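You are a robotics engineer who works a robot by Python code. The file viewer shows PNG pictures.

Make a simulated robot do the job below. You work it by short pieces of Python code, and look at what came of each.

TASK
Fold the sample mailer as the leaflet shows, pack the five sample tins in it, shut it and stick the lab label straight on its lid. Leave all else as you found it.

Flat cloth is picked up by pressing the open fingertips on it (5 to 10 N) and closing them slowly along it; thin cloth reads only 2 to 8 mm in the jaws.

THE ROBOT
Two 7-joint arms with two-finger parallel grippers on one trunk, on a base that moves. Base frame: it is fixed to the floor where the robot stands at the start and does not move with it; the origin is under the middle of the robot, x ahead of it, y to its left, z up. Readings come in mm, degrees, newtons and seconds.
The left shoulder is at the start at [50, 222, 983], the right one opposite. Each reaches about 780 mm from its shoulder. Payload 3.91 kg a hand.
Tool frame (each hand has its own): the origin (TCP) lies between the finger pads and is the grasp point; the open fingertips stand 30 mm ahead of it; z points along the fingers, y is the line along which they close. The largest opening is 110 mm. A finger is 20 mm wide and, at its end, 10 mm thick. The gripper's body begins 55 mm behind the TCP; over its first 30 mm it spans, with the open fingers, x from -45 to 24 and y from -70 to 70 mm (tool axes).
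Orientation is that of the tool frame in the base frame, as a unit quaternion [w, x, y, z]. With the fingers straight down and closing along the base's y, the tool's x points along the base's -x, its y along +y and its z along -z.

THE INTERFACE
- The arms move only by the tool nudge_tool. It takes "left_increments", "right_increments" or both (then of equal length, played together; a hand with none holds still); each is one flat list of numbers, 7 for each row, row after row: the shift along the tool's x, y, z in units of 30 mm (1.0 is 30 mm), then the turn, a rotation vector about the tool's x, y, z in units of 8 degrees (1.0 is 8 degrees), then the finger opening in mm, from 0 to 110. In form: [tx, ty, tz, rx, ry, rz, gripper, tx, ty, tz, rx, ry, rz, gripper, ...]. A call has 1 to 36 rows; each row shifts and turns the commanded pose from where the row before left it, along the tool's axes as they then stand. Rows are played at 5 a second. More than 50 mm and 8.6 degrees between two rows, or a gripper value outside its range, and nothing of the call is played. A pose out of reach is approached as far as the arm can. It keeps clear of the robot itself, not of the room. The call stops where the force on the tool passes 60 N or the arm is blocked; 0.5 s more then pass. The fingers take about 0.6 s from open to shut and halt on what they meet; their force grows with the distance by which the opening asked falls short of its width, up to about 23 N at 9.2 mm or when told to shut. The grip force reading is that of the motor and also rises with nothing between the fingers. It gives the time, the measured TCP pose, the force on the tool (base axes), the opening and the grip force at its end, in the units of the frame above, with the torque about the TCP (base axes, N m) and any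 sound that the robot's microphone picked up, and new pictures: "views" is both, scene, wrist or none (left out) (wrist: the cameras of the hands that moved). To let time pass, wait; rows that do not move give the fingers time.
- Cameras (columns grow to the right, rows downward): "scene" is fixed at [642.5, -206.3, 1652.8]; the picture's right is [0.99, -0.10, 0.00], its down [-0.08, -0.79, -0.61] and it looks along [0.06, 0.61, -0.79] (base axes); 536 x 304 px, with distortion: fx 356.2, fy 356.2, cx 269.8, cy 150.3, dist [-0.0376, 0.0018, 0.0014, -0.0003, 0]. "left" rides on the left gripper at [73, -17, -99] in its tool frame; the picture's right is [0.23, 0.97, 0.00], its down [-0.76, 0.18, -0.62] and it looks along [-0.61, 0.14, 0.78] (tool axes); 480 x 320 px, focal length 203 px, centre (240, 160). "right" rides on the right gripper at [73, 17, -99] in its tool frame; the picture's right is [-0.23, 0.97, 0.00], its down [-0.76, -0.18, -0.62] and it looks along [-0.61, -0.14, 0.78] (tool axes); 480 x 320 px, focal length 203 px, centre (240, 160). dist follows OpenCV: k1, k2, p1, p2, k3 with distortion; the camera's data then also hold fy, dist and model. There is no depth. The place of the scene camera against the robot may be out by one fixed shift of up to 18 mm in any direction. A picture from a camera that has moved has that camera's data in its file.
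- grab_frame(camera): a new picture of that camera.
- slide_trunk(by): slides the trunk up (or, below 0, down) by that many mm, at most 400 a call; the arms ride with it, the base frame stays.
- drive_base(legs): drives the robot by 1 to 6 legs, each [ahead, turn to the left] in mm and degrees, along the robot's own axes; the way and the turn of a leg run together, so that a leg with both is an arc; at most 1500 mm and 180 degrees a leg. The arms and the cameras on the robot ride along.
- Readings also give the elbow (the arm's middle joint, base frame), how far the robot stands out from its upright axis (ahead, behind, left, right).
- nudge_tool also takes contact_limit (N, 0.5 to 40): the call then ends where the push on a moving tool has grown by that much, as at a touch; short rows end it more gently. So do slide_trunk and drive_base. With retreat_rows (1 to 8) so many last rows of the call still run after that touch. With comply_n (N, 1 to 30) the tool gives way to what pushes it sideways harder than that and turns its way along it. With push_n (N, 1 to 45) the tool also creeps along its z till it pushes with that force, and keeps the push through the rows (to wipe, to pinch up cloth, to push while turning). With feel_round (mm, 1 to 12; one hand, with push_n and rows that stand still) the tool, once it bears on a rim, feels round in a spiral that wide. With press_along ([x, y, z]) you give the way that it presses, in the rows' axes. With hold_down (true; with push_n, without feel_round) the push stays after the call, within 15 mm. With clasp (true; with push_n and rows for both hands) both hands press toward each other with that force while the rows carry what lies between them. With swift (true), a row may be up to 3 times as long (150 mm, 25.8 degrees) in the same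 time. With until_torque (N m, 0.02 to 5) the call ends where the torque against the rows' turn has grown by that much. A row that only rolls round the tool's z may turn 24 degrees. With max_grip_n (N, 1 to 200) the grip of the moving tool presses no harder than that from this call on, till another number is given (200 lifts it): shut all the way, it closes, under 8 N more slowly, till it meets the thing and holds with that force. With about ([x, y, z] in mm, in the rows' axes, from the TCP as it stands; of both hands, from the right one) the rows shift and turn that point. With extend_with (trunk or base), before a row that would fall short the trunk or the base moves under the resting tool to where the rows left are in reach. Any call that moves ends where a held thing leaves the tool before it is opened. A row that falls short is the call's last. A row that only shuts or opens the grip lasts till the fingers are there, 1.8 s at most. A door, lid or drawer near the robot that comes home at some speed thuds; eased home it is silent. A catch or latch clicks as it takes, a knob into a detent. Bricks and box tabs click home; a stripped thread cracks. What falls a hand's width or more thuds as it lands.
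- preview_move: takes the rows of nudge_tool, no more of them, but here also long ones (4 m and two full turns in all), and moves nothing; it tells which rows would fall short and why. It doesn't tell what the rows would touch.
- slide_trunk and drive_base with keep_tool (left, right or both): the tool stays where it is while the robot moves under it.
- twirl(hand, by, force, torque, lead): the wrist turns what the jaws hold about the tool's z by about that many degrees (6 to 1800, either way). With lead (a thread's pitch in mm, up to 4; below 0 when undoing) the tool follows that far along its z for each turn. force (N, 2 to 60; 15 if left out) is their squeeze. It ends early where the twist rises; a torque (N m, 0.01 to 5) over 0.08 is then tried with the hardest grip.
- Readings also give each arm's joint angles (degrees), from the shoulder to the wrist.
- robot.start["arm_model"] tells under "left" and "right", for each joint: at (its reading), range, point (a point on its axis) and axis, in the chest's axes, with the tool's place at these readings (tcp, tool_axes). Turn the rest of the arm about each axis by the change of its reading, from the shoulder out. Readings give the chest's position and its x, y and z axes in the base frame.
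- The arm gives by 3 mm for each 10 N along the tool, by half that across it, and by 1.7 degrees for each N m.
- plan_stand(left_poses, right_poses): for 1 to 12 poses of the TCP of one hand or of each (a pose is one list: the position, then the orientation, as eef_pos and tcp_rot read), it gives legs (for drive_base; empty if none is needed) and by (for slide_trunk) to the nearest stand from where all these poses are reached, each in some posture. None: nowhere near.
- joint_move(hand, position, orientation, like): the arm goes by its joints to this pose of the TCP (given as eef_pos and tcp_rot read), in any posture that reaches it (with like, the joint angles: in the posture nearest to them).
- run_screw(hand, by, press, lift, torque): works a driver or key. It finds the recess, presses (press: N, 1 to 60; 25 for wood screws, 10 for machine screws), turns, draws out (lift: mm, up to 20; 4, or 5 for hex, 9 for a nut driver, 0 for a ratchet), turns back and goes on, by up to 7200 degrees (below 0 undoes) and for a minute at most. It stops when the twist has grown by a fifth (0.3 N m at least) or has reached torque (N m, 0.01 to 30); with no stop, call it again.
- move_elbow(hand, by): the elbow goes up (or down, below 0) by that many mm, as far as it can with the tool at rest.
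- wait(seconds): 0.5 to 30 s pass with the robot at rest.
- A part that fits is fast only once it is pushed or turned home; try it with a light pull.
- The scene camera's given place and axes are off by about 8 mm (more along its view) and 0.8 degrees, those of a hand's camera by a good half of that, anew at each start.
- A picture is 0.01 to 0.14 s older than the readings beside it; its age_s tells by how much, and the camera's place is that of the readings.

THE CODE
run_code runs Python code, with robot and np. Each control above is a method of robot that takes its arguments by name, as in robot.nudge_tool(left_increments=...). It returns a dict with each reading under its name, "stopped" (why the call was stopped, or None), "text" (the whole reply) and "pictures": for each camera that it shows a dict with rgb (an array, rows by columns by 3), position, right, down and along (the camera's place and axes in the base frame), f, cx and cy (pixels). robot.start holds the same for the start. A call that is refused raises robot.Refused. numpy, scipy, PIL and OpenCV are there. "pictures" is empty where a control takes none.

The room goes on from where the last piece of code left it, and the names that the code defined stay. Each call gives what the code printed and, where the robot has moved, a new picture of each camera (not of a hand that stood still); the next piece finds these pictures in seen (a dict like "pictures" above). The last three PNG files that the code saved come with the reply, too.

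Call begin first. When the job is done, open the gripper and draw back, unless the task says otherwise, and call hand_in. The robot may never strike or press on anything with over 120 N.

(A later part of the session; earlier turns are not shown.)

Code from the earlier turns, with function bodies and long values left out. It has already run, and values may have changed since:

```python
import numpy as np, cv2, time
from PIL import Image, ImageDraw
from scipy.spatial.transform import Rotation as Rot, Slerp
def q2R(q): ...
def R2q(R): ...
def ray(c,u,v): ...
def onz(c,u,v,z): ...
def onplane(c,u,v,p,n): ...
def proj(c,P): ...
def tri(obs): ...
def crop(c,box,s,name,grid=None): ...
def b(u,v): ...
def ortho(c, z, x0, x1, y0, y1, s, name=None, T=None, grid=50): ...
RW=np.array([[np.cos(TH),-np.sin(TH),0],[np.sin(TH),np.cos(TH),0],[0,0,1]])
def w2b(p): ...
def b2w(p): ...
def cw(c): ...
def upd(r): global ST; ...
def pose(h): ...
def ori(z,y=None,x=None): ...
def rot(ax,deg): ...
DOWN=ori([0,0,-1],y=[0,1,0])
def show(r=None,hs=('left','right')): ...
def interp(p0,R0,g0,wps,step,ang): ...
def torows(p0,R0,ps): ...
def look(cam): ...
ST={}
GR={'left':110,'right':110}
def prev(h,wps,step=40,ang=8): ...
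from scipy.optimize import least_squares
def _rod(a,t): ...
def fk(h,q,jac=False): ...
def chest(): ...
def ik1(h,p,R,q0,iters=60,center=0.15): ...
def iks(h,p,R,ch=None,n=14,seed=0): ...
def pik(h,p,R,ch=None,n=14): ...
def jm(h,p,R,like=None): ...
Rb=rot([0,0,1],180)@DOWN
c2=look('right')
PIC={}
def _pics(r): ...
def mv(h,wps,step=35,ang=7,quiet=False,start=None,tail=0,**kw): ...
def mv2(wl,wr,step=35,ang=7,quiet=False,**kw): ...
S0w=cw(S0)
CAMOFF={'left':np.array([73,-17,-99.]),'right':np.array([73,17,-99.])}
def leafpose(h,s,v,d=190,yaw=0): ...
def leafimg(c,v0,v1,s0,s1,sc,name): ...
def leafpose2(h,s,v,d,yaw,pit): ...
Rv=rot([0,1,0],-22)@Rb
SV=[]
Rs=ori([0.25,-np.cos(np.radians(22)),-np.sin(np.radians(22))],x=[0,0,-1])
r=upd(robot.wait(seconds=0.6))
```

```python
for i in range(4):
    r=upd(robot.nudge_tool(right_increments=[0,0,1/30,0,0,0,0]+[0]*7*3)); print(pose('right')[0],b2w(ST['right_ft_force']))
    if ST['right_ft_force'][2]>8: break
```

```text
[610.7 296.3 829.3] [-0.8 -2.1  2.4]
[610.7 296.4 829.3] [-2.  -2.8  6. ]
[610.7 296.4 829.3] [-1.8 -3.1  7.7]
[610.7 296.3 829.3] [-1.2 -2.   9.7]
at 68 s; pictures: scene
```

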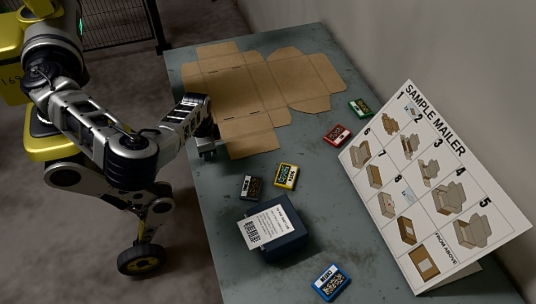

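```python
h6=r'''
def sync(*hs):
    for h in hs or ('left','right'): CMD[h]=pose(h)
def mv(h,wps,step=35,ang=7,quiet=False,tail=0,**kw):
    p0,R0=CMD[h]
    ps=interp(p0,R0,GR[h],wps,step,ang)
    ps+= [ps[-1]]*tail
    while ps:
        part,ps=ps[:36],ps[36:]
        r=upd(robot.nudge_tool(**{h+'_increments':torows(p0,R0,part)},**kw)); _pics(r)
        p0,R0,GR[h]=part[-1]
        if r['stopped']: break
    CMD[h]=(p0,R0)
    if r['stopped'] or 'push_n' in kw or 'comply_n' in kw: sync(h)
    if not quiet or r['stopped'] or 'short' in r['text']: show(r,(h,))
    return r
def mv2(wl,wr,step=35,ang=7,quiet=False,**kw):
    st={h:tuple(CMD[h])+(GR[h],) for h in('left','right')}; cur=dict(st); P={'left':[],'right':[]}
    for a,b in zip(wl,wr):
        seg={}
        for h,w in(('left',a),('right',b)):
            w=tuple(cur[h][i] if w[i] is None else w[i] for i in range(3)); w=(np.array(w[0],float),w[1],w[2]); seg[h]=w
        n=max(len(interp(*cur[h],[seg[h]],step,ang)) for h in seg)
        for h in seg:
            p0,R0,_=cur[h];p,R,g=seg[h];rv=Rot.from_matrix(R0.T@R).as_rotvec()
            P[h]+=[(p0+(p-p0)*i/n,R0@Rot.from_rotvec(rv*i/n).as_matrix(),g) for i in range(1,n+1)]
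            cur[h]=seg[h]
    cur=dict(st)
    for k in range(0,len(P['left']),36):
        args={}
        for h in P:
            part=P[h][k:k+36]; args[h+'_increments']=torows(cur[h][0],cur[h][1],part); cur[h]=part[-1]; GR[h]=part[-1][2]; CMD[h]=part[-1][:2]
        r=upd(robot.nudge_tool(**args,**kw)); _pics(r)
        if r['stopped']: sync(); break
    if not quiet or r['stopped'] or 'short' in r['text']: show(r)
    return r
def jm(h,p,R,like=None):
    kw=dict(hand=h,position=[float(x) for x in w2b(p)],orientation=R2q(RW@R))
    if like is not None: kw['like']=[float(x) for x in like]
    r=upd(robot.joint_move(**kw)); CMD[h]=(np.array(p,float),R); show(r,(h,)); return r
def rel(h,d,R=None,g=None,**kw): return mv(h,[(CMD[h][0]+np.array(d,float),R,g)],**kw)
def grip(h,g,n=1,**kw): return mv(h,[(None,None,g)]*n,**kw)
def force(h,t=0.5):
    upd(robot.wait(seconds=t)); return b2w(ST[h+'_ft_force'])
def show(r=None,hs=('left','right')):
    if r is not None:
        extra=[l for l in r['text'].split('\n') if not l.startswith(('left_','right_','t:','trunk travel','robot x','stands out','chest','stopped')) and 'joints allow' not in l]
        print('t',r.get('t'),'| stop:',(r['stopped'] or '')[:110],'|',' / '.join(extra))
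    for h in hs:
        p,R=pose(h)
        print(' ',h[0].upper(),'p',p,'z',np.round(R[:,2],2).tolist(),'y',np.round(R[:,1],2).tolist(),'F',b2w(ST[h+'_ft_force']),'w',ST[h+'_width'],'g',ST[h+'_grip_force'],'q',np.round(ST[h+'_joint angles']).astype(int).tolist())
def prev(h,wps,step=45,ang=8):
    p0,R0=CMD[h]; ps=interp(p0,R0,GR[h],wps,step,ang)
    return robot.preview_move(**{h+'_increments':torows(p0,R0,ps[:36])})['text']
'''
open('h.py','a').write(h6); exec(h6)
CMD={}; sync(); CMD['right']=(CMD['right'][0]+[0,0,-4],CMD['right'][1])
mv('right',[([610,300,880],DOWN,0),([720,480,880],DOWN,0),([720,480,845],DOWN,0)])
rel('right',[0,0,-18],step=1.2,contact_limit=3)
rel('right',[0,0,-2],tail=3)
```

```text
t 70.1 | stop:  | 
  R p [717.5 480.5 848.6] z [-0.0, 0.0, -1.0] y [0.0, 1.0, 0.0] F [-0.9  0.7  0. ] w 0.0 g 18.3 q [93, 23, -112, 92, -87, 70, -111]
t 73.1 | stop: stopped in row 13 (right hand): the force on the tool changed by as much as was asked; the commanded pose now  | 
  R p [718.4 480.9 832.6] z [-0.0, 0.0, -1.0] y [0.0, 1.0, 0.0] F [0.  0.1 0.1] w 0.0 g 18.6 q [92, 23, -113, 90, -88, 68, -111]
t 74.0 | stop:  | 
  R p [718.4 480.9 832.6] z [-0.0, 0.0, -1.0] y [0.0, 1.0, 0.0] F [ 0.2 -0.9  3.9] w 0.0 g 17.8 q [92, 23, -113, 90, -89, 68, -111]
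at 74 s; pictures: scene, right
```

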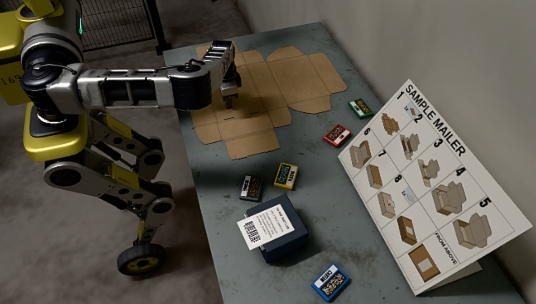

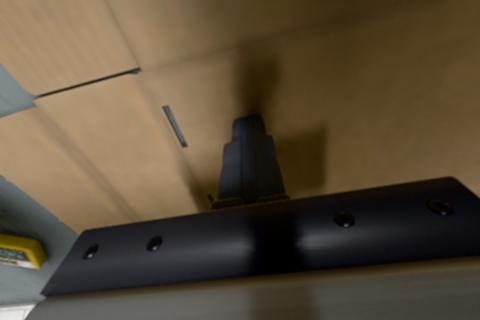

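```python
ZT=799.4
mv('right',[([718,481,900],DOWN,0),([650,300,1000],DOWN,0)],quiet=True)
Rs=ori([0.2,-np.cos(np.radians(22)),-np.sin(np.radians(22))],x=[0,0,-1])
jm('left',[700,880,1000],Rs,[65,70,-87,81,-18,59,76])
mv('left',[([700,850,865],Rs,None)])
c=look('left'); print(c['position'])
crop(c,(0,0,480,200),2.6,'a.png');
```

```text
t 81.0 | stop:  | 
  L p [ 700.   880.7 1000. ] z [0.2, -0.91, -0.37] y [0.98, 0.22, -0.0] F [ 0.2  0.7 -0.2] w 109.8 g 0.1 q [79, 79, -88, 86, -22, 70, 89]
t 82.3 | stop:  | 
  L p [700.5 849.9 862.7] z [0.19, -0.91, -0.36] y [0.98, 0.21, -0.0] F [0.7 0.9 0.2] w 109.8 g 0.1 q [60, 68, -89, 78, -16, 61, 69]
[658.9 961.7 832.3]
at 82 s; pictures: scene, right, left, a.png
```

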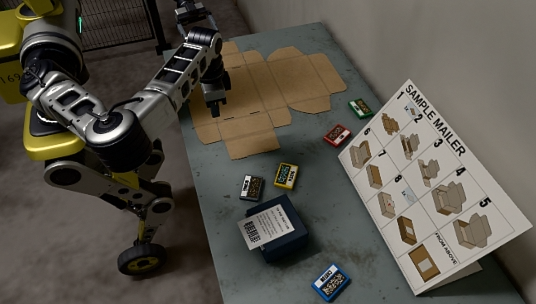

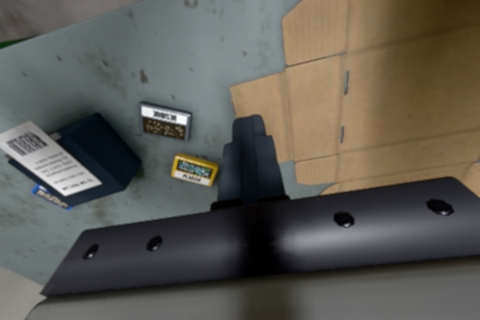

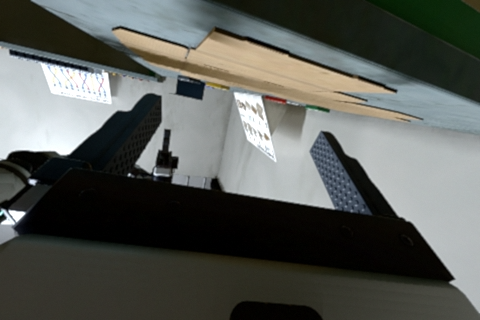

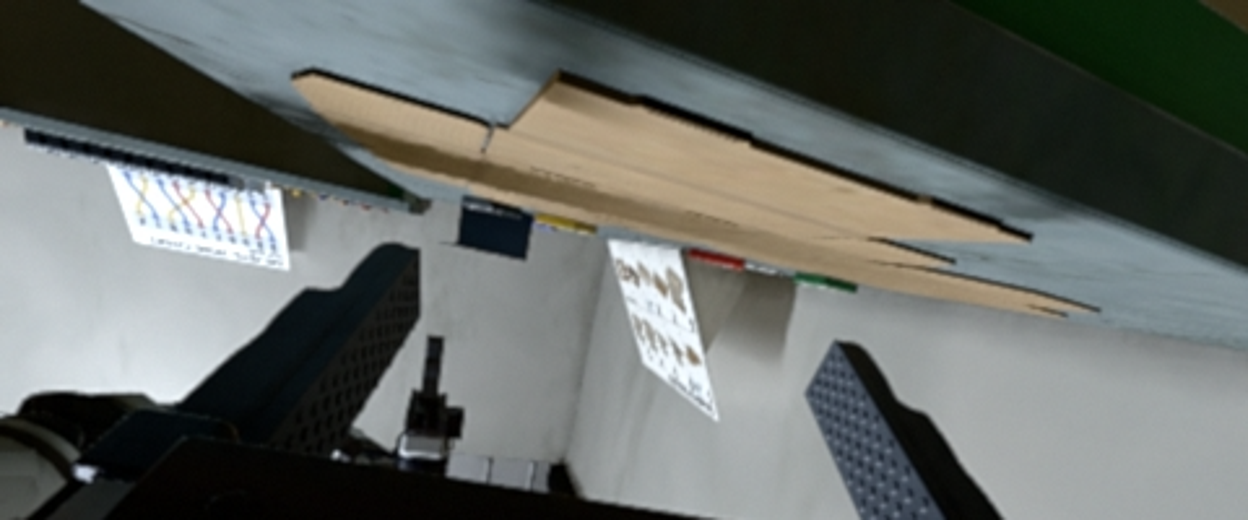

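```python
CAL={'left':list(SV),'right':[]}
for c_,p_ in zip(SV,range(3)): pass
mv('left',[([700,860,1000],Rs,None)],quiet=True)
mv('right',[([600,150,1080],DOWN,110)],quiet=True)
def viewpose(h,T,d,yaw,tilt):
    R=rot([0,0,1],yaw)@rot([0,1,0],tilt)@DOWN
    dirn=R@np.array([-0.36,0.1 if h=='left' else -0.1,0.92]);dirn/=np.linalg.norm(dirn)
    return np.array(T,float)-d*dirn-R@CAMOFF[h],R
for T,d,yaw,tilt in (([720,690,802],220,-90,15),([740,690,802],200,0,0),([740,600,802],300,0,-15),([740,640,802],300,-90,20),([750,700,802],200,-180,20),([700,560,802],260,-150,10)):
    p,R=viewpose('left',T,d,yaw,tilt); print(p); o=pik('left',p,R,n=8)
```

```text
[714.8 669.4 905. ]
l [  98   21 -109   92   91  -88  -22] margin 27 elbow [ 590.  869. 1165.]
[740.5 686.9 888.3]
l [  91   30 -102   90  -89   79 -122] margin 36 elbow [ 572.  915. 1134.]
l [  91   30 -102   90   91  -79   58] margin 36 elbow [ 572.  915. 1134.]
[659.1 586.8 965.6]
l [ 107   20 -104  114  -94   77  -88] margin 30 elbow [ 582.  867. 1211.]
l [ 98  22 -95 114  81 -85  91] margin 30 elbow [ 588.  874. 1173.]
[726.8 612.4 982.4]
l [ 110    6 -112   80  106  -93  -24] margin 22 elbow [ 592.  794. 1227.]
[720.  703.1 882.9]
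l [  85   42  -98  112   63  -75 -106] margin 32 elbow [ 539.  963. 1110.]
l [  84   42  -97  112 -118   75   74] margin 32 elbow [ 538.  963. 1107.]
l [ 21 -22  -1 112 157 112 -10] margin 1 elbow [431. 666. 884.]
l [  21  -22    0  112  -23 -112  170] margin 1 elbow [431. 666. 884.]
[692.2 566.1 945.4]
l [ 103   12 -105   97  -88   80  112] margin 35 elbow [ 597.  823. 1196.]
l [ 102   12 -104   97   91  -81  -68] margin 34 elbow [ 598.  824. 1192.]
at 85 s; pictures: scene, right, left
```

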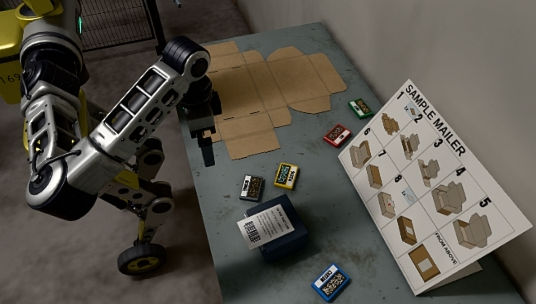

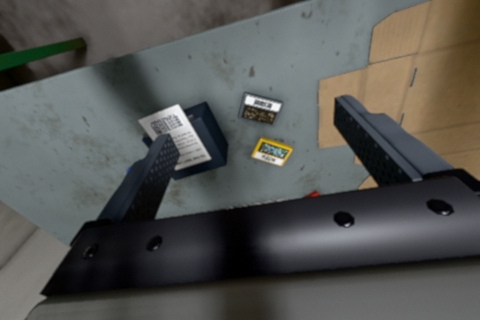

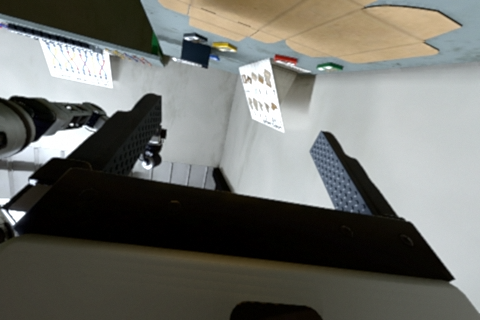

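```python
CAL={'left':[],'right':[]}
def shot(h):
    robot.wait(seconds=0.5); c=look(h); c['pose']=pose(h); return c
first=True
for T,d,yaw,tilt in (([740,690,802],200,0,0),([740,600,802],300,0,-15),([720,690,802],220,-90,15),([740,640,802],300,-90,20),([700,560,802],260,-150,10),([750,700,802],200,-180,20)):
    p,R=viewpose('left',T,d,yaw,tilt)
    if first: jm('left',p+[0,0,90],R,[91,30,-102,90,91,-79,58]); first=False
    mv('left',[(p,R,None)],quiet=True); CAL['left'].append(shot('left'))
mv('left',[([680,850,1050],rot([0,0,1],-90)@DOWN,None)])
for T,d,yaw,tilt in (([740,410,802],200,0,0),([740,500,802],300,0,-15),([720,410,802],220,90,15),([740,460,802],300,90,20),([700,520,802],260,150,10),([750,400,802],200,180,20)):
    p,R=viewpose('right',T,d,yaw,tilt)
    mv('right',[(p,R,None)],quiet=True); CAL['right'].append(shot('right'))
show()
for h,n in (('left','a.png'),('right','b.png')):
    ims=[ortho(c,802.6,560,940,250,850,0.75,grid=100) for c in CAL[h]]
    W,H=ims[0].size; M=Image.new('RGB',(W*3,H*2))
    for i,im in enumerate(ims): M.paste(im,(W*(i%3),H*(i//3)))
    M.save(n)
```

```text
t 89.2 | stop:  | 
  L p [741.4 687.  978.9] z [-0.0, -0.0, -1.0] y [-0.0, 1.0, -0.0] F [-0.2  0.   0.5] w 109.8 g 0.1 q [96, 31, -93, 90, 95, -90, 57]
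t 105.6 | stop:  | 
  L p [ 680.6  851.7 1050.6] z [-0.0, -0.0, -1.0] y [1.0, -0.0, -0.0] F [-0.8 -0.3 -0.1] w 109.8 g 0.1 q [108, 60, -92, 103, 102, -100, -48]
t 113.4 | stop:  | right hand out of reach, approached as far as the arm can: row 11 (row 11: joint 7 at its end (1 is at the shoulder); short by 7.0 mm and 6.0 degrees)
  R p [703.2 452.7 922.2] z [0.02, -0.15, -0.99] y [-0.91, 0.41, -0.08] F [ 0.4  0.  -0.1] w 109.8 g 0.0 q [98, 27, -103, 99, -88, 87, -173]
t 114.5 | stop:  | right hand out of reach, approached as far as the arm can: row 1 (row 1: joint 7 at its end (1 is at the shoulder); short by 22.0 mm and 1.0 degrees)
  R p [706.4 456.4 932.8] z [0.02, -0.16, -0.99] y [-0.91, 0.42, -0.08] F [-0.5 -0.2  0.3] w 109.8 g 0.0 q [92, 27, -95, 98, -92, 95, -173]
t 115.6 | stop:  | right hand out of reach, approached as far as the arm can: row 1 (row 1: joint 7 at its end (1 is at the shoulder); short by 7.0 mm and 7.0 degrees)
  R p [706.8 456.1 932.2] z [0.02, -0.16, -0.99] y [-0.91, 0.42, -0.09] F [0.7 0.5 0. ] w 109.8 g 0.1 q [93, 27, -96, 98, -92, 94, -172]
t 116.6 | stop:  | right hand out of reach, approached as far as the arm can: row 1 (row 1: joint 7 at its end (1 is at the shoulder); short by 19.0 mm and 5.0 degrees)
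  R p [699.4 450.6 925.8] z [0.02, -0.18, -0.98] y [-0.92, 0.39, -0.09] F [0.5 0.2 0. ] w 109.8 g 0.1 q [92, 28, -96, 100, -93, 94, -173]
  L p [ 679.5  852.  1049.5] z [-0.0, 0.0, -1.0] y [1.0, -0.0, -0.0] F [ 0.4 -0.5  1. ] w 109.8 g 0.0 q [110, 60, -96, 103, 103, -100, -48]
  R p [699.4 450.6 925.8] z [0.02, -0.18, -0.98] y [-0.92, 0.39, -0.09] F [0.5 0.2 0. ] w 109.8 g 0.1 q [92, 28, -96, 100, -93, 94, -173]
at 117 s; pictures: scene, right, left, a.png, b.png
```

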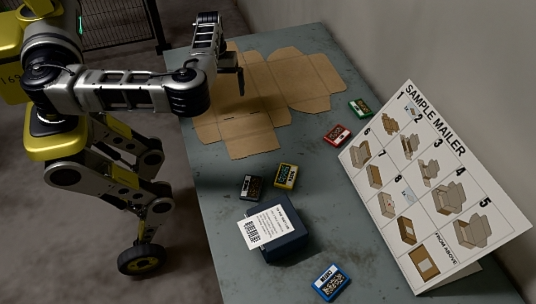

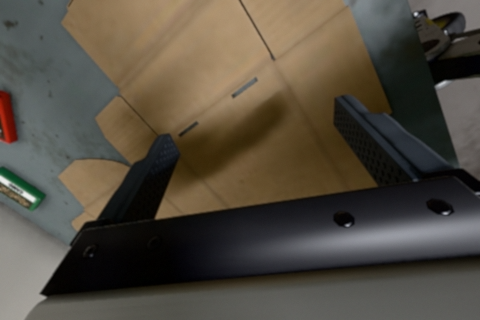

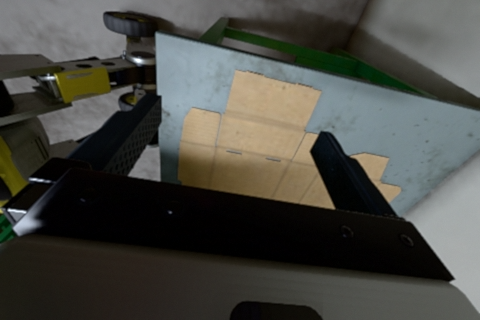

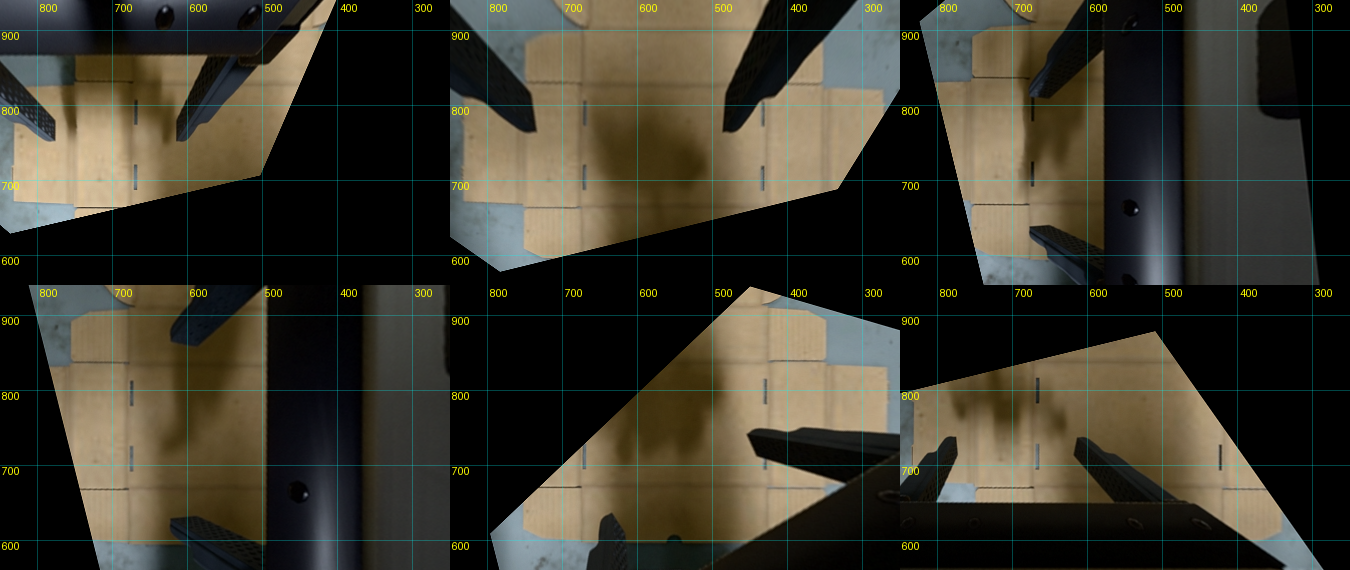

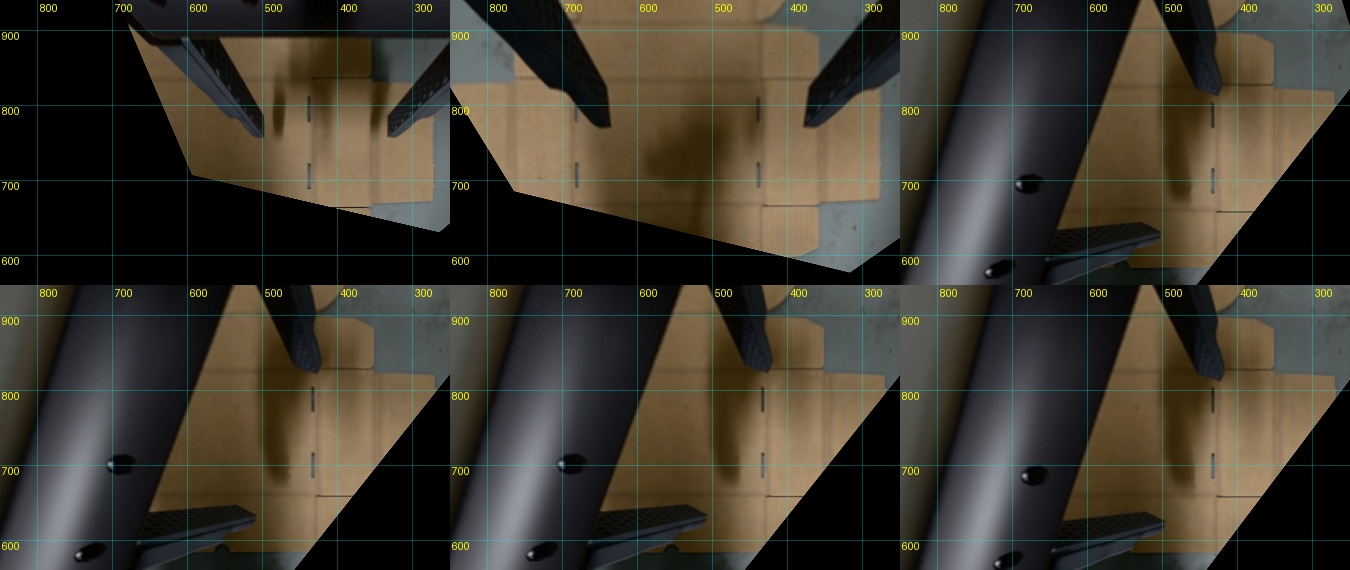

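```python
h7=r'''
class Short(Exception): pass
_mv,_mv2=mv,mv2
def mv(h,wps,**kw):
    r=_mv(h,wps,**kw)
    if 'out of reach' in r['text'] or 'short by' in r['text']:
        sync(h); raise Short(h)
    return r
def mv2(a,b,**kw):
    r=_mv2(a,b,**kw)
    if 'out of reach' in r['text'] or 'short by' in r['text']:
        sync(); raise Short('both')
    return r
def track(h,wps,q=None,start=None,ch=None,pr=True):
    """follow waypoints with my IK, report the smallest joint margin"""
    cp,cR=chest() if ch is None else ch
    p0,R0=CMD[h] if start is None else start
    q=np.array(ST[h+'_joint angles'] if q is None else q,float); worst=(999,None); emax=0
    for p,R,g in interp(p0,R0,0,wps,40,12):
        q,err,mar,pts=ik1(h,cR.T@(p-cp),cR.T@R,q,iters=16,center=0.05)
        emax=max(emax,err)
        if mar<worst[0]: worst=(round(mar),np.round(q).astype(int).tolist())
    if pr: print(h,'track: max err',round(emax,1),'worst',worst,'end',np.round(q).astype(int).tolist())
    return q,emax,worst[0]
'''
open('h.py','a').write(h7); exec(h7)
sync('right'); rel('right',[0,-30,70],quiet=True)
CAL['right']=CAL['right'][:3]
first=True
for T,d,yaw,tilt in (([740,460,802],300,90,20),([720,410,802],220,90,15),([700,520,802],260,150,10),([750,400,802],200,180,20)):
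    p,R=viewpose('right',T,d,yaw,tilt)
    if first: jm('right',p,R,[98,27,-103,99,-91,85,170-360+180]) if False else None
    if first:
        o=pik('right',p,R); o=[x for x in o if abs(x[0][6])<90]; jm('right',p,R,o[0][0]); first=False
    mv('right',[(p,R,None)],quiet=True); CAL['right'].append(shot('right'))
show()
```

```text
t 117.6 | stop:  | right hand out of reach, approached as far as the arm can: row 1 (row 1: joint 7 at its end (1 is at the shoulder); short by 19.0 mm and 0.0 degrees)
  R p [700.3 447.2 932.7] z [0.03, -0.18, -0.98] y [-0.91, 0.4, -0.1] F [-0.6 -0.4  0.4] w 109.8 g 0.1 q [93, 29, -96, 101, -93, 94, -172]
Traceback (most recent call last):
  File "code26", line 28, in <module>
    sync('right'); rel('right',[0,-30,70],quiet=True)
                   ~~~^^^^^^^^^^^^^^^^^^^^^^^^^^^^^^^
Short: right
at 118 s; pictures: scene, right
```

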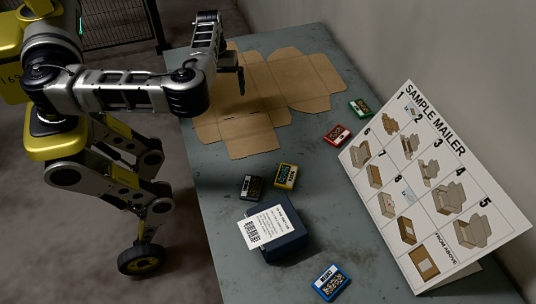

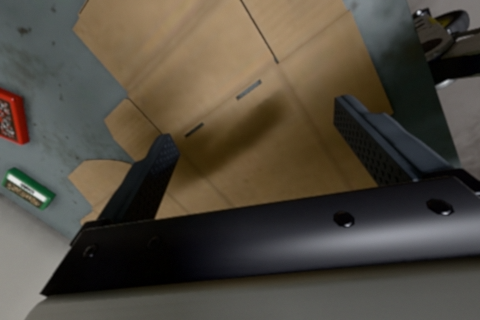

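```python
sync('right'); p,R=CMD['right']
mv('right',[(p,rot([0,0,1],-30)@R,None),(p+[0,-30,90],rot([0,0,1],-40)@R,None)])
CAL['right']=CAL['right'][:3]
first=True
for T,d,yaw,tilt in (([740,460,802],300,90,20),([720,410,802],220,90,15),([700,520,802],260,150,10),([750,400,802],200,180,20)):
    p,R=viewpose('right',T,d,yaw,tilt)
    if first:
        o=pik('right',p+[0,0,30],R); o=[x for x in o if abs(x[0][6])<90]; jm('right',p+[0,0,30],R,o[0][0]); first=False
    mv('right',[(p,R,None)],quiet=True); CAL['right'].append(shot('right'))
show()
```

```text
t 119.7 | stop:  | 
  R p [ 699.4  414.4 1025.8] z [-0.09, -0.16, -0.98] y [-0.45, 0.89, -0.1] F [-0.3  0.4  0.2] w 109.8 g 0.0 q [105, 32, -94, 96, -76, 103, -142]
r [ 115   10 -112   82  109  -96  -24] margin 19 elbow [ 593.  302. 1243.]
t 125.6 | stop:  | 
  R p [ 726.2  487.5 1012.5] z [0.0, -0.34, -0.94] y [-1.0, -0.0, -0.0] F [ 0.5 -0.4  0.5] w 109.8 g 0.0 q [114, 10, -111, 82, 108, -96, -24]
  L p [ 679.4  852.  1049.5] z [-0.0, 0.0, -1.0] y [1.0, -0.0, -0.0] F [0.2 0.7 0.1] w 109.8 g 0.1 q [111, 60, -95, 103, 103, -100, -48]
  R p [718.8 397.4 883.5] z [0.34, -0.0, -0.94] y [0.0, -1.0, 0.0] F [-0.9 -1.6 -0.2] w 109.8 g 0.2 q [106, 40, -123, 116, 70, -60, -97]
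at 133 s; pictures: scene, right
```

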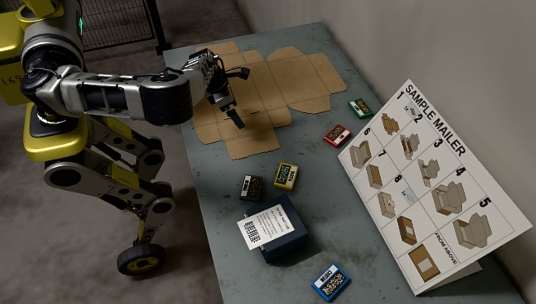

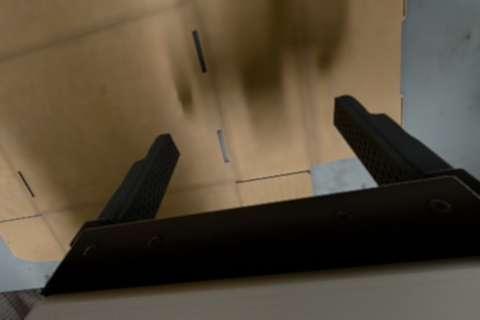

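```python
MASK={}
for h,poly in (('left',[(0,190),(20,165),(55,150),(100,110),(140,88),(168,88),(168,130),(140,176),(305,195),(325,195),(303,152),(322,125),(335,128),(362,155),(405,210),(430,215),(480,280),(480,320),(0,320)]),('right',[(0,320),(60,240),(95,215),(130,160),(165,128),(185,148),(163,210),(372,178),(330,125),(330,90),(355,90),(392,110),(460,163),(480,170),(480,320)])):
    m=np.zeros((320,480),np.uint8); cv2.fillPoly(m,[np.array(poly)],255); MASK[h]=cv2.dilate(m,np.ones((5,5),np.uint8))
def patch(c,u,v,r,s=4,z=802.6,h=None):
    a=np.array(ortho(c,z,u-r[0],u+r[0],v-r[1],v+r[1],s,grid=0)).astype(float)
    if h:
        cm=dict(c); cm['rgb']=np.dstack([255-MASK[h]]*3); mm=np.array(ortho(cm,z,u-r[0],u+r[0],v-r[1],v+r[1],s,grid=0))
        if mm.min()<200: return None
    return a
FE={'sL1':(709,671),'sL2':(797,671),'sR1':(709,432),'sR2':(797,432)}
CO={'cL1':(675,833),'cL2':(828,833),'cR1':(675,268),'cR2':(828,268)}
OBS=[];th=[]
for h in CAL:
    for i,c in enumerate(CAL[h]):
        for n,(u,v) in FE.items():
            r=(27,12); a=patch(c,u,v,r,h=h)
            if a is None: continue
            lr=np.log(a[...,0]+10)
            bg=cv2.medianBlur(a[...,0].astype(np.uint8),41).astype(float)
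            bgb=cv2.medianBlur(a[...,2].astype(np.uint8),41).astype(float)
            d=np.abs(np.log((a[...,0]+10)/(bg+10)))+np.abs(np.log((a[...,2]+10)/(a[...,0]+10))-np.log((bgb+10)/(bg+10)))
            d=cv2.GaussianBlur(d,(0,0),2); m=(d>0.4*np.percentile(d,97)).astype(np.uint8)
            k,lab,st,cen=cv2.connectedComponentsWithStats(m); j=1+np.argmax(st[1:,4])
            if not(115<st[j,3]<160 and st[j,2]<45): print('skip',h,i,n,st[j]); continue
            uu=u+r[0]-(st[j,1]+st[j,3]/2)/4; vv=v+r[1]-(cen[j,0]+.5)/4
            OBS.append((h,i,n,proj(c,[uu,vv,802.6])[0])); print(h,i,n,round(uu,1),round(vv,1))
        for n,(u,v) in CO.items():
            r=(16,16); a=patch(c,u,v,r,h=h)
            if a is None: continue
            g=np.log((a[...,0]+10)/(a[...,2]+10)); m=g>(np.percentile(g,97)+np.percentile(g,20))/2
            ys,xs=np.nonzero(m)
            if len(ys)<800: continue
            su=-1 if n[-1]=='1' else 1; sv=1 if n[1]=='L' else -1
            U=u+r[0]-(ys+.5)/4;V=v+r[1]-(xs+.5)/4
            uu=su*np.median([ (su*U[xs==x]).max() for x in np.unique(xs)]); vv=sv*np.median([(sv*V[ys==y]).max() for y in np.unique(ys)])
            OBS.append((h,i,n,proj(c,[uu,vv,802.6])[0])); print(h,i,n,round(uu,1),round(vv,1))
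```

```text
left 0 sL1 703.6 669.3
left 0 sL2 790.2 668.9
left 0 cL1 671.4 831.6
left 1 sL1 703.4 670.7
left 1 sL2 788.6 669.8
left 1 sR1 702.0 433.1
left 1 cL1 670.6 831.9
left 2 sL1 708.1 673.5
left 3 sL1 708.4 674.6
left 3 sL2 795.5 674.3
left 4 sR2 797.9 429.6
left 4 cR2 830.6 267.4
left 5 sL1 711.1 666.8
left 5 sL2 799.1 666.7
left 5 sR1 710.0 422.8
right 0 sR1 704.9 437.7
right 0 sR2 793.9 437.7
right 0 cR1 672.1 272.9
right 1 sL1 705.9 680.8
right 1 sR1 706.4 438.8
right 1 sR2 793.5 439.5
right 1 cR1 673.4 277.1
right 2 sR1 699.0 432.6
right 3 sR1 698.5 428.9
right 3 sR2 786.2 429.0
skip right 4 sR1 [  42   79   22   89 1443]
right 5 sL2 792.4 665.1
right 5 sR1 705.1 422.5
right 5 cL2 824.9 827.9
right 6 sL1 708.4 665.1
right 6 sR1 707.6 423.9
right 6 sR2 796.0 423.6
at 133 s; pictures: none, as the robot has not moved
```

```python
h8=r'''
def corr(c,h,x):
    # x: shift (mm) and turn (deg) in the camera's own axes
    A=np.stack([c['right'],c['down'],c['along']],1); d=dict(c)
    B=A@Rot.from_rotvec(np.radians(x[3:6])).as_matrix()
    d['position']=c['position']+A@np.array(x[:3]); d['right'],d['down'],d['along']=B.T
    return d
'''
exec(h8); open('h.py','a').write(h8)
names=list(FE)+list(CO)
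def model(m):
    u0,v0,th_,a,b_,cu,cv_=m
    P={'sL1':(-a,b_),'sL2':(a,b_),'sR1':(-a,-b_),'sR2':(a,-b_),'cL1':(-cu,cv_),'cL2':(cu,cv_),'cR1':(-cu,-cv_),'cR2':(cu,-cv_)}
    R=rot([0,0,1],th_) if th_ else np.eye(3)
    return {k:np.array([u0,v0,802.6])+R@[p[0],p[1],0] for k,p in P.items()}
def res(x):
    M=model(x[12:]);out=[]
    for h,i,n,uv in OBS:
        c=corr(CAL[h][i],h,x[:6] if h=='left' else x[6:12]); out+=list((proj(c,M[n])[0]-uv)/0.5)
    for k in(0,6): out+=list(x[k:k+3]/4)+list(x[k+3:k+6]/0.5)
    return np.array(out)
x0=np.r_[np.zeros(12),750,551,0.01,44,120,78,280]
sol=least_squares(res,x0,loss='soft_l1'); x=sol.x
np.set_printoptions(precision=2); print(x[:6],x[6:12],x[12:]); print(np.round(res(x)[:-12]*0.5,1)); np.set_printoptions(precision=1)
CX={'left':x[:6].copy(),'right':x[6:12].copy()}
```

```text
[ 0.07  2.75  2.98 -0.08 -0.4  -0.18] [-4.37  1.13  6.65  0.12 -0.64 -0.1 ] [750.69 549.65  -0.18  43.2  119.31  75.44 280.33]
[ 0.2 -0.1  0.5 -0.1  0.3  0.1 -0.3 -0.6  0.1  0.1 -0.6 -0.1 -0.1  0.2  0.2  0.5  0.3  0.9  0.2  0.8  0.3 -0.7  0.7  0.2 -1.1 -0.5 -1.2  0.1 -1.  -0.4  0.3
 -0.1  0.4 -0.1  1.1 -0.3 -0.3 -0.  -1.1 -0.1 -1.   0.3 -1.1  0.2 -0.8 -0.  -0.   0.1 -0.1  0.1  0.6 -0.5  1.2 -0.4  1.1 -0.7 -0.2  0.4 -0.1  0.5 -0.3  0.3]
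at 133 s; pictures: none, as the robot has not moved
```

```python
h9=r'''
def fixcam(k,c):
    c=cw(c); return corr(c,k,CX[k]) if k in CX else c
def _pics(r):
    for k,c in r['pictures'].items(): PIC[k]=fixcam(k,c)
def look(cam):
    r=robot.grab_frame(camera=cam); upd(r); PIC[cam]=fixcam(cam,r['pictures'][cam]); return PIC[cam]
'''
exec(h9); open('h.py','a').write(h9)
ortho(corr(SV[0],'left',CX['left']),802.6,630,940,600,880,4,'a.png',grid=20)
ortho(corr(SV[2],'left',CX['left']),802.6,800,1170,330,770,2.8,'b.png',grid=20)
ortho(corr(CAL['left'][4],'left',CX['left']),802.6,540,900,300,780,2.6,'c.png',grid=20);
```

```text
at 133 s; pictures: a.png, b.png, c.png
```

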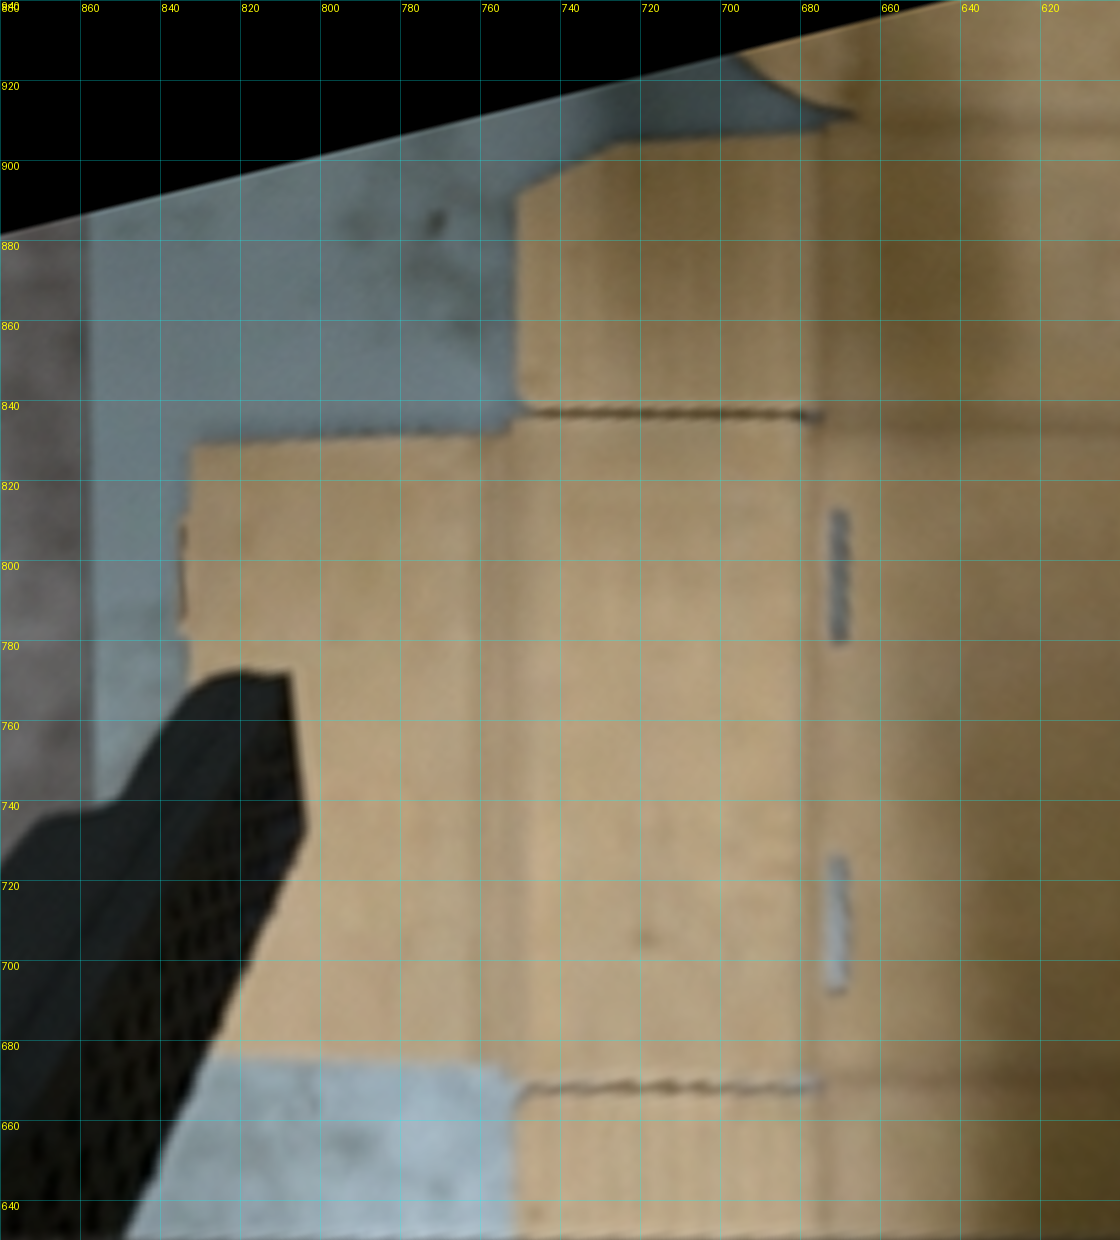

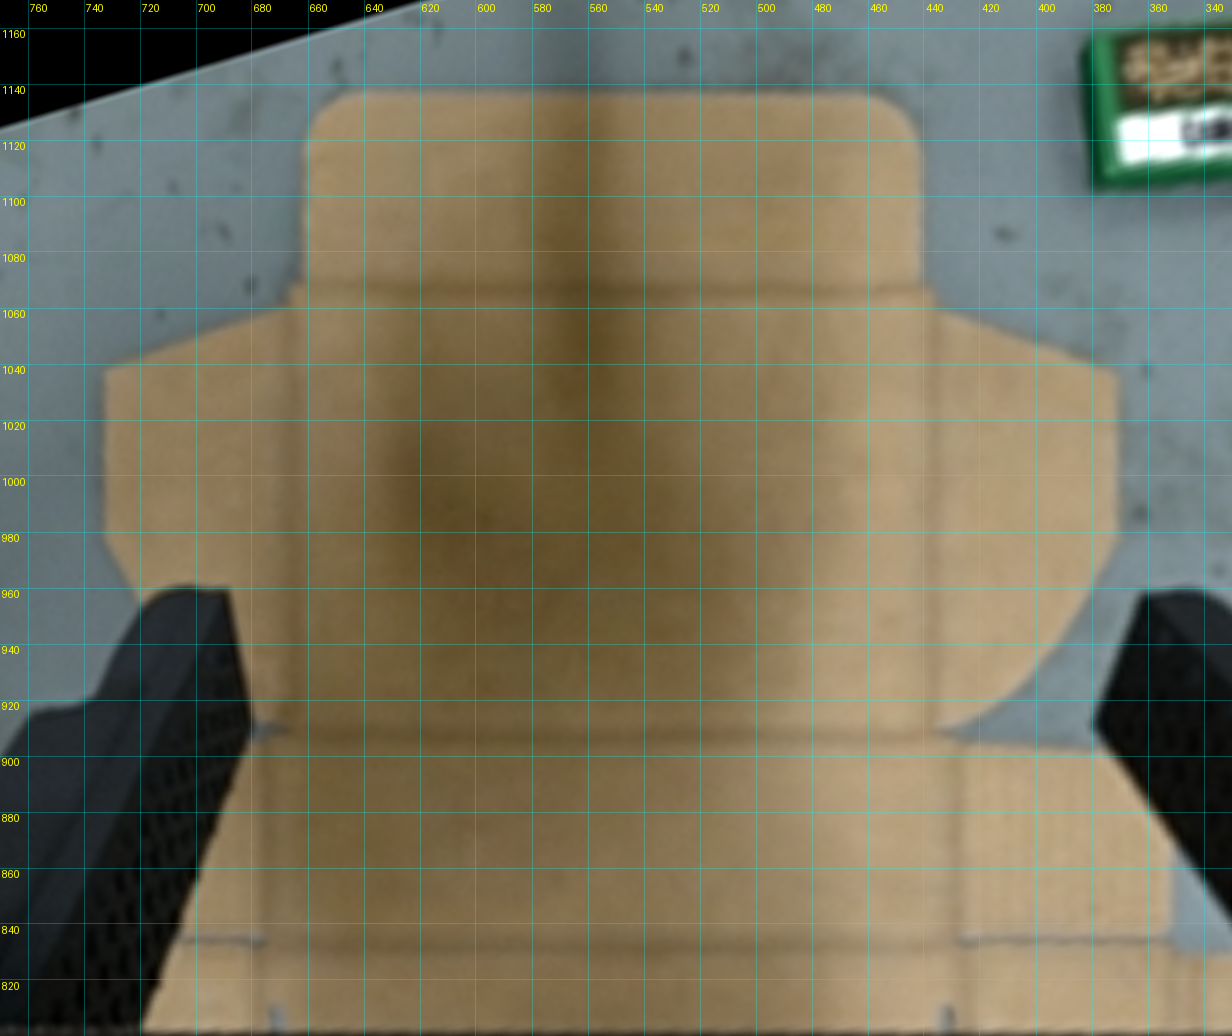

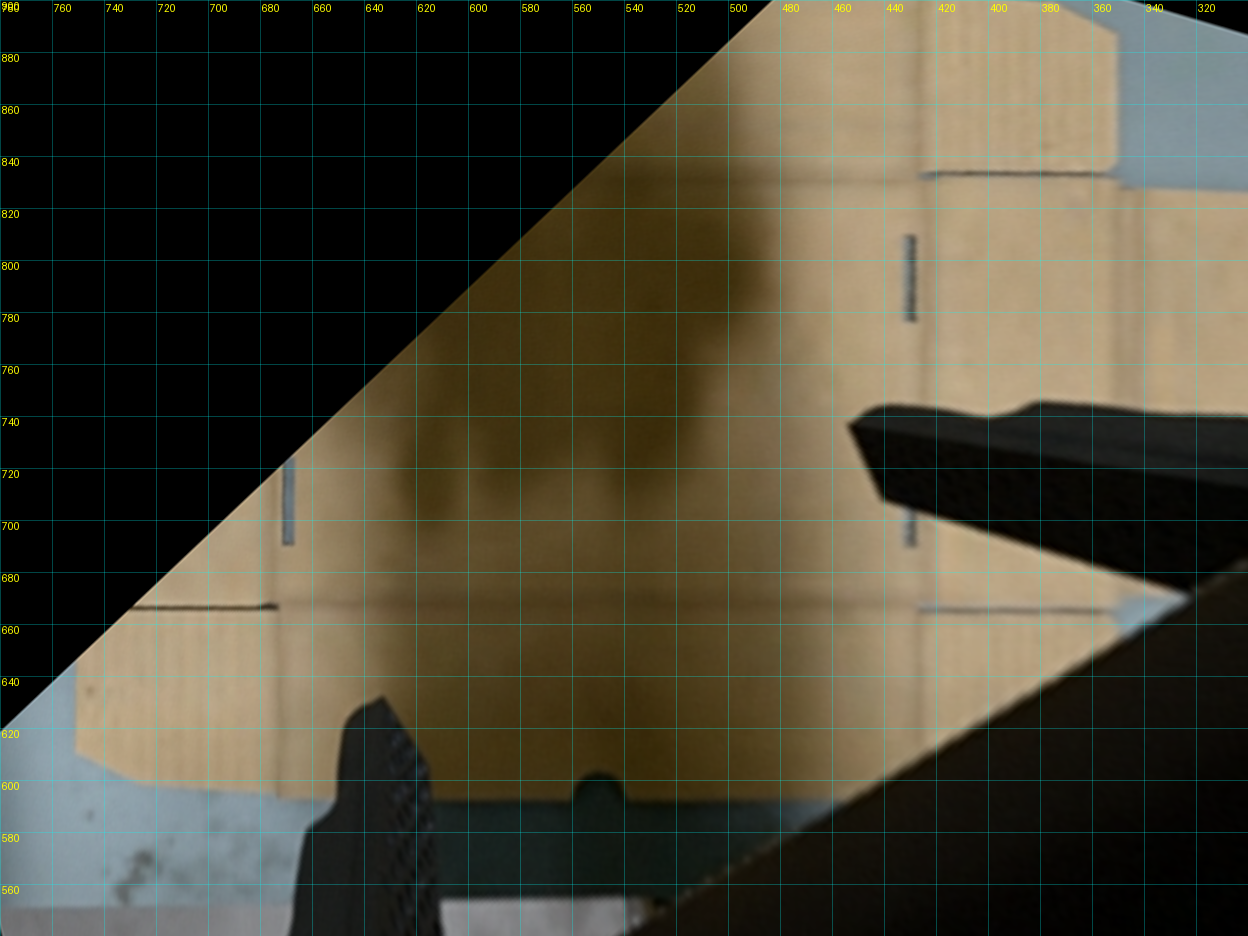

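```python
# scene camera fit on blank corners
C0=np.array([750.7,549.7,802.6]);RB=rot([0,0,1],-0.18)
pts=[((-75.5,-280.3),b(358,700)),((75.5,-280.3),b(602,640)),((-75.5,280.3),b(181,140)),((75.5,280.3),b(372,104)),((-43.2,119.3),b(265,260)),((43.2,119.3),b(381,237)),((-43.2,-119.3),b(344,492)),((43.2,-119.3),b(473,462)),((286,-180.5),b(853,450)),((286,180.5),b(666,130))]
def res(x):
    c=corr(S0w,'scene',x); return np.r_[np.concatenate([(proj(c,C0+RB@[p[0],p[1],0])[0]-uv)/0.4 for p,uv in pts]),x[:3]/12,x[3:]/0.8]
sol=least_squares(res,np.zeros(6)); print(sol.x,res(sol.x)[:-6]*0.4); CX['scene']=sol.x
Rr=rot([0,0,1],90)@DOWN
mv('right',[([720,430,960],Rr,0)])
Rl=ori([0.3,-1,0.0],x=[0,0,1])
o=pik('left',[680,560,900],Rl)
```

```text
[ 2.5  8.7  0.1 -0.2  0.4 -0.5] [-0.2 -0.2 -0.2 -0.3 -0.1 -0.3 -0.3 -0.1  0.2  0.1  0.2  0.1  0.2  0.3  0.2  0.5  0.2 -0.1 -0.1 -0.1]
t 136.4 | stop:  | 
  R p [719.9 430.5 959.9] z [-0.0, -0.0, -1.0] y [-1.0, 0.0, 0.0] F [-0.  -0.5 -0.3] w 0.0 g 14.1 q [110, 33, -112, 98, 105, -78, -28]
l [ 16  29 -37 104 112 -36 104] margin 40 elbow [393. 912. 876.]
l [  35   42  -65  104  -26   20 -106] margin 40 elbow [445. 963. 940.]
l [ 15  28 -35 104 -71  38 -75] margin 40 elbow [388. 904. 870.]
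l [  70   43 -110  104 -126  -28    9] margin 37 elbow [ 516.  970. 1040.]
at 136 s; pictures: scene, right
```

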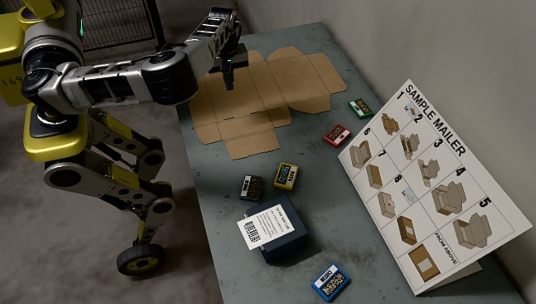

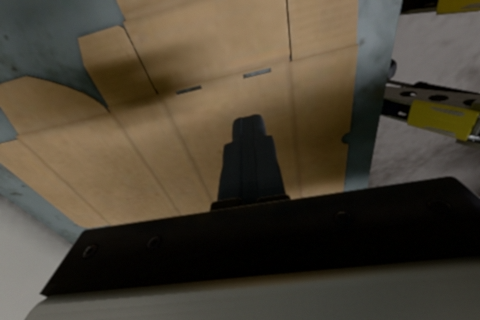

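```python
Rl=ori([0.1,-0.92,0.39],x=[0,0,1])
pl=np.array([715,640,985])-Rl@CAMOFF['left']
o=pik('left',pl+[0,120,20],Rl)
mv('right',[([720,430,990],Rr,30)],quiet=True)
jm('left',pl+[0,120,20],Rl,o[0][0])
mv('left',[(pl,Rl,None)])
c1=shot('left')
mv('left',[(pl+[0,70,0],Rl,None)],quiet=True)
mv('right',[([720,430,990],rot([0,0,1],180)@DOWN,30)],quiet=True)
c2=shot('left')
def side(c,v,name,r=110,s=5,u0=720,z0=900,z1=1200):
    T=np.eye(4);T[:3,0]=[0,0,1];T[:3,1]=[1,0,0];T[:3,2]=[0,1,0];T[:3,3]=[0,v,0]
    return ortho(c,0,z0,z1,u0-r,u0+r,s,name,T=T,grid=20)
side(c1,440,'a.png',z0=940,z1=1130,s=5);side(c2,450,'b.png',r=140,z0=940,z1=1200,s=4);
```

```text
l [ 22  28 -27  89 -33  62 -95] margin 51 elbow [420. 909. 885.]
l [  57   47  -85   89   22   58 -134] margin 38 elbow [ 485.  984. 1008.]
l [ 17  16 -12  89 129 -71  96] margin 35 elbow [410. 854. 858.]
l [  76   45 -113   89 -138  -66   33] margin 26 elbow [ 517.  977. 1063.]
Traceback (most recent call last):
  File "code32", line 6, in <module>
    jm('left',pl+[0,120,20],Rl,o[0][0])
    ~~^^^^^^^^^^^^^^^^^^^^^^^^^^^^^^^^^
Refused: it found no way there; nothing moved
at 137 s; pictures: scene, right
```

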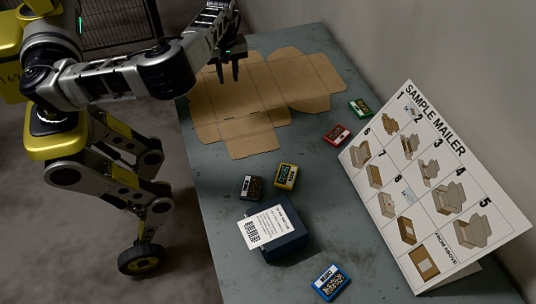

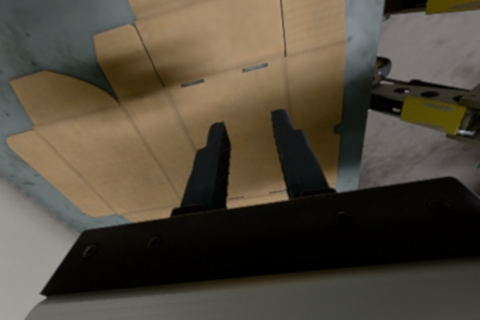

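```python
Rl=ori([0.1,-0.92,-0.36],x=[0,0,-1])
pl=np.array([700,650,960])-Rl@CAMOFF['left']
print(pl); o=pik('left',pl+[0,120,20],Rl)
jm('left',pl+[0,120,20],Rl,[79,60,-88,86,-22,70,89])
mv('left',[(pl,Rl,None)])
c1=shot('left')
mv('left',[(pl+[0,70,0],Rl,None)],quiet=True)
mv('right',[([720,430,990],rot([0,0,1],180)@DOWN,30)],quiet=True)
c2=shot('left')
def side(c,v,name,r=110,s=5,u0=720,z0=900,z1=1200):
    T=np.eye(4);T[:3,0]=[0,0,1];T[:3,1]=[1,0,0];T[:3,2]=[0,1,0];T[:3,3]=[0,v,0]
    c=dict(c);c['rgb']=(np.clip(c['rgb']/255.,0,1)**0.6*255).astype(np.uint8)
    return ortho(c,0,z0,z1,u0-r,u0+r,s,name,T=T,grid=20)
side(c1,440,'a.png',z0=940,z1=1130,s=5);side(c2,450,'b.png',r=140,z0=940,z1=1200,s=4);
```

```text
[729.7 533.8 992.1]
l [ 45  42 -36 100 110 -65 -51] margin 44 elbow [478. 968. 981.]
l [ 86  55 -94 100 -28  41 104] margin 44 elbow [ 490. 1012. 1118.]
l [ 119   43 -142  100 -156  -40 -116] margin 5 elbow [ 510.  973. 1232.]
t 141.1 | stop:  | 
  L p [ 730.5  654.4 1011.4] z [0.1, -0.93, -0.36] y [0.99, 0.11, -0.0] F [-0.3 -0.3 -0.3] w 109.8 g 0.0 q [81, 55, -88, 99, -32, 43, 106]
t 142.4 | stop:  | 
  L p [729.3 533.3 995.1] z [0.1, -0.93, -0.36] y [0.99, 0.11, -0.0] F [ 0.1  0.6 -0.1] w 109.8 g 0.2 q [83, 38, -95, 98, -38, 26, 116]
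at 147 s; pictures: scene, right, left, a.png, b.png
```

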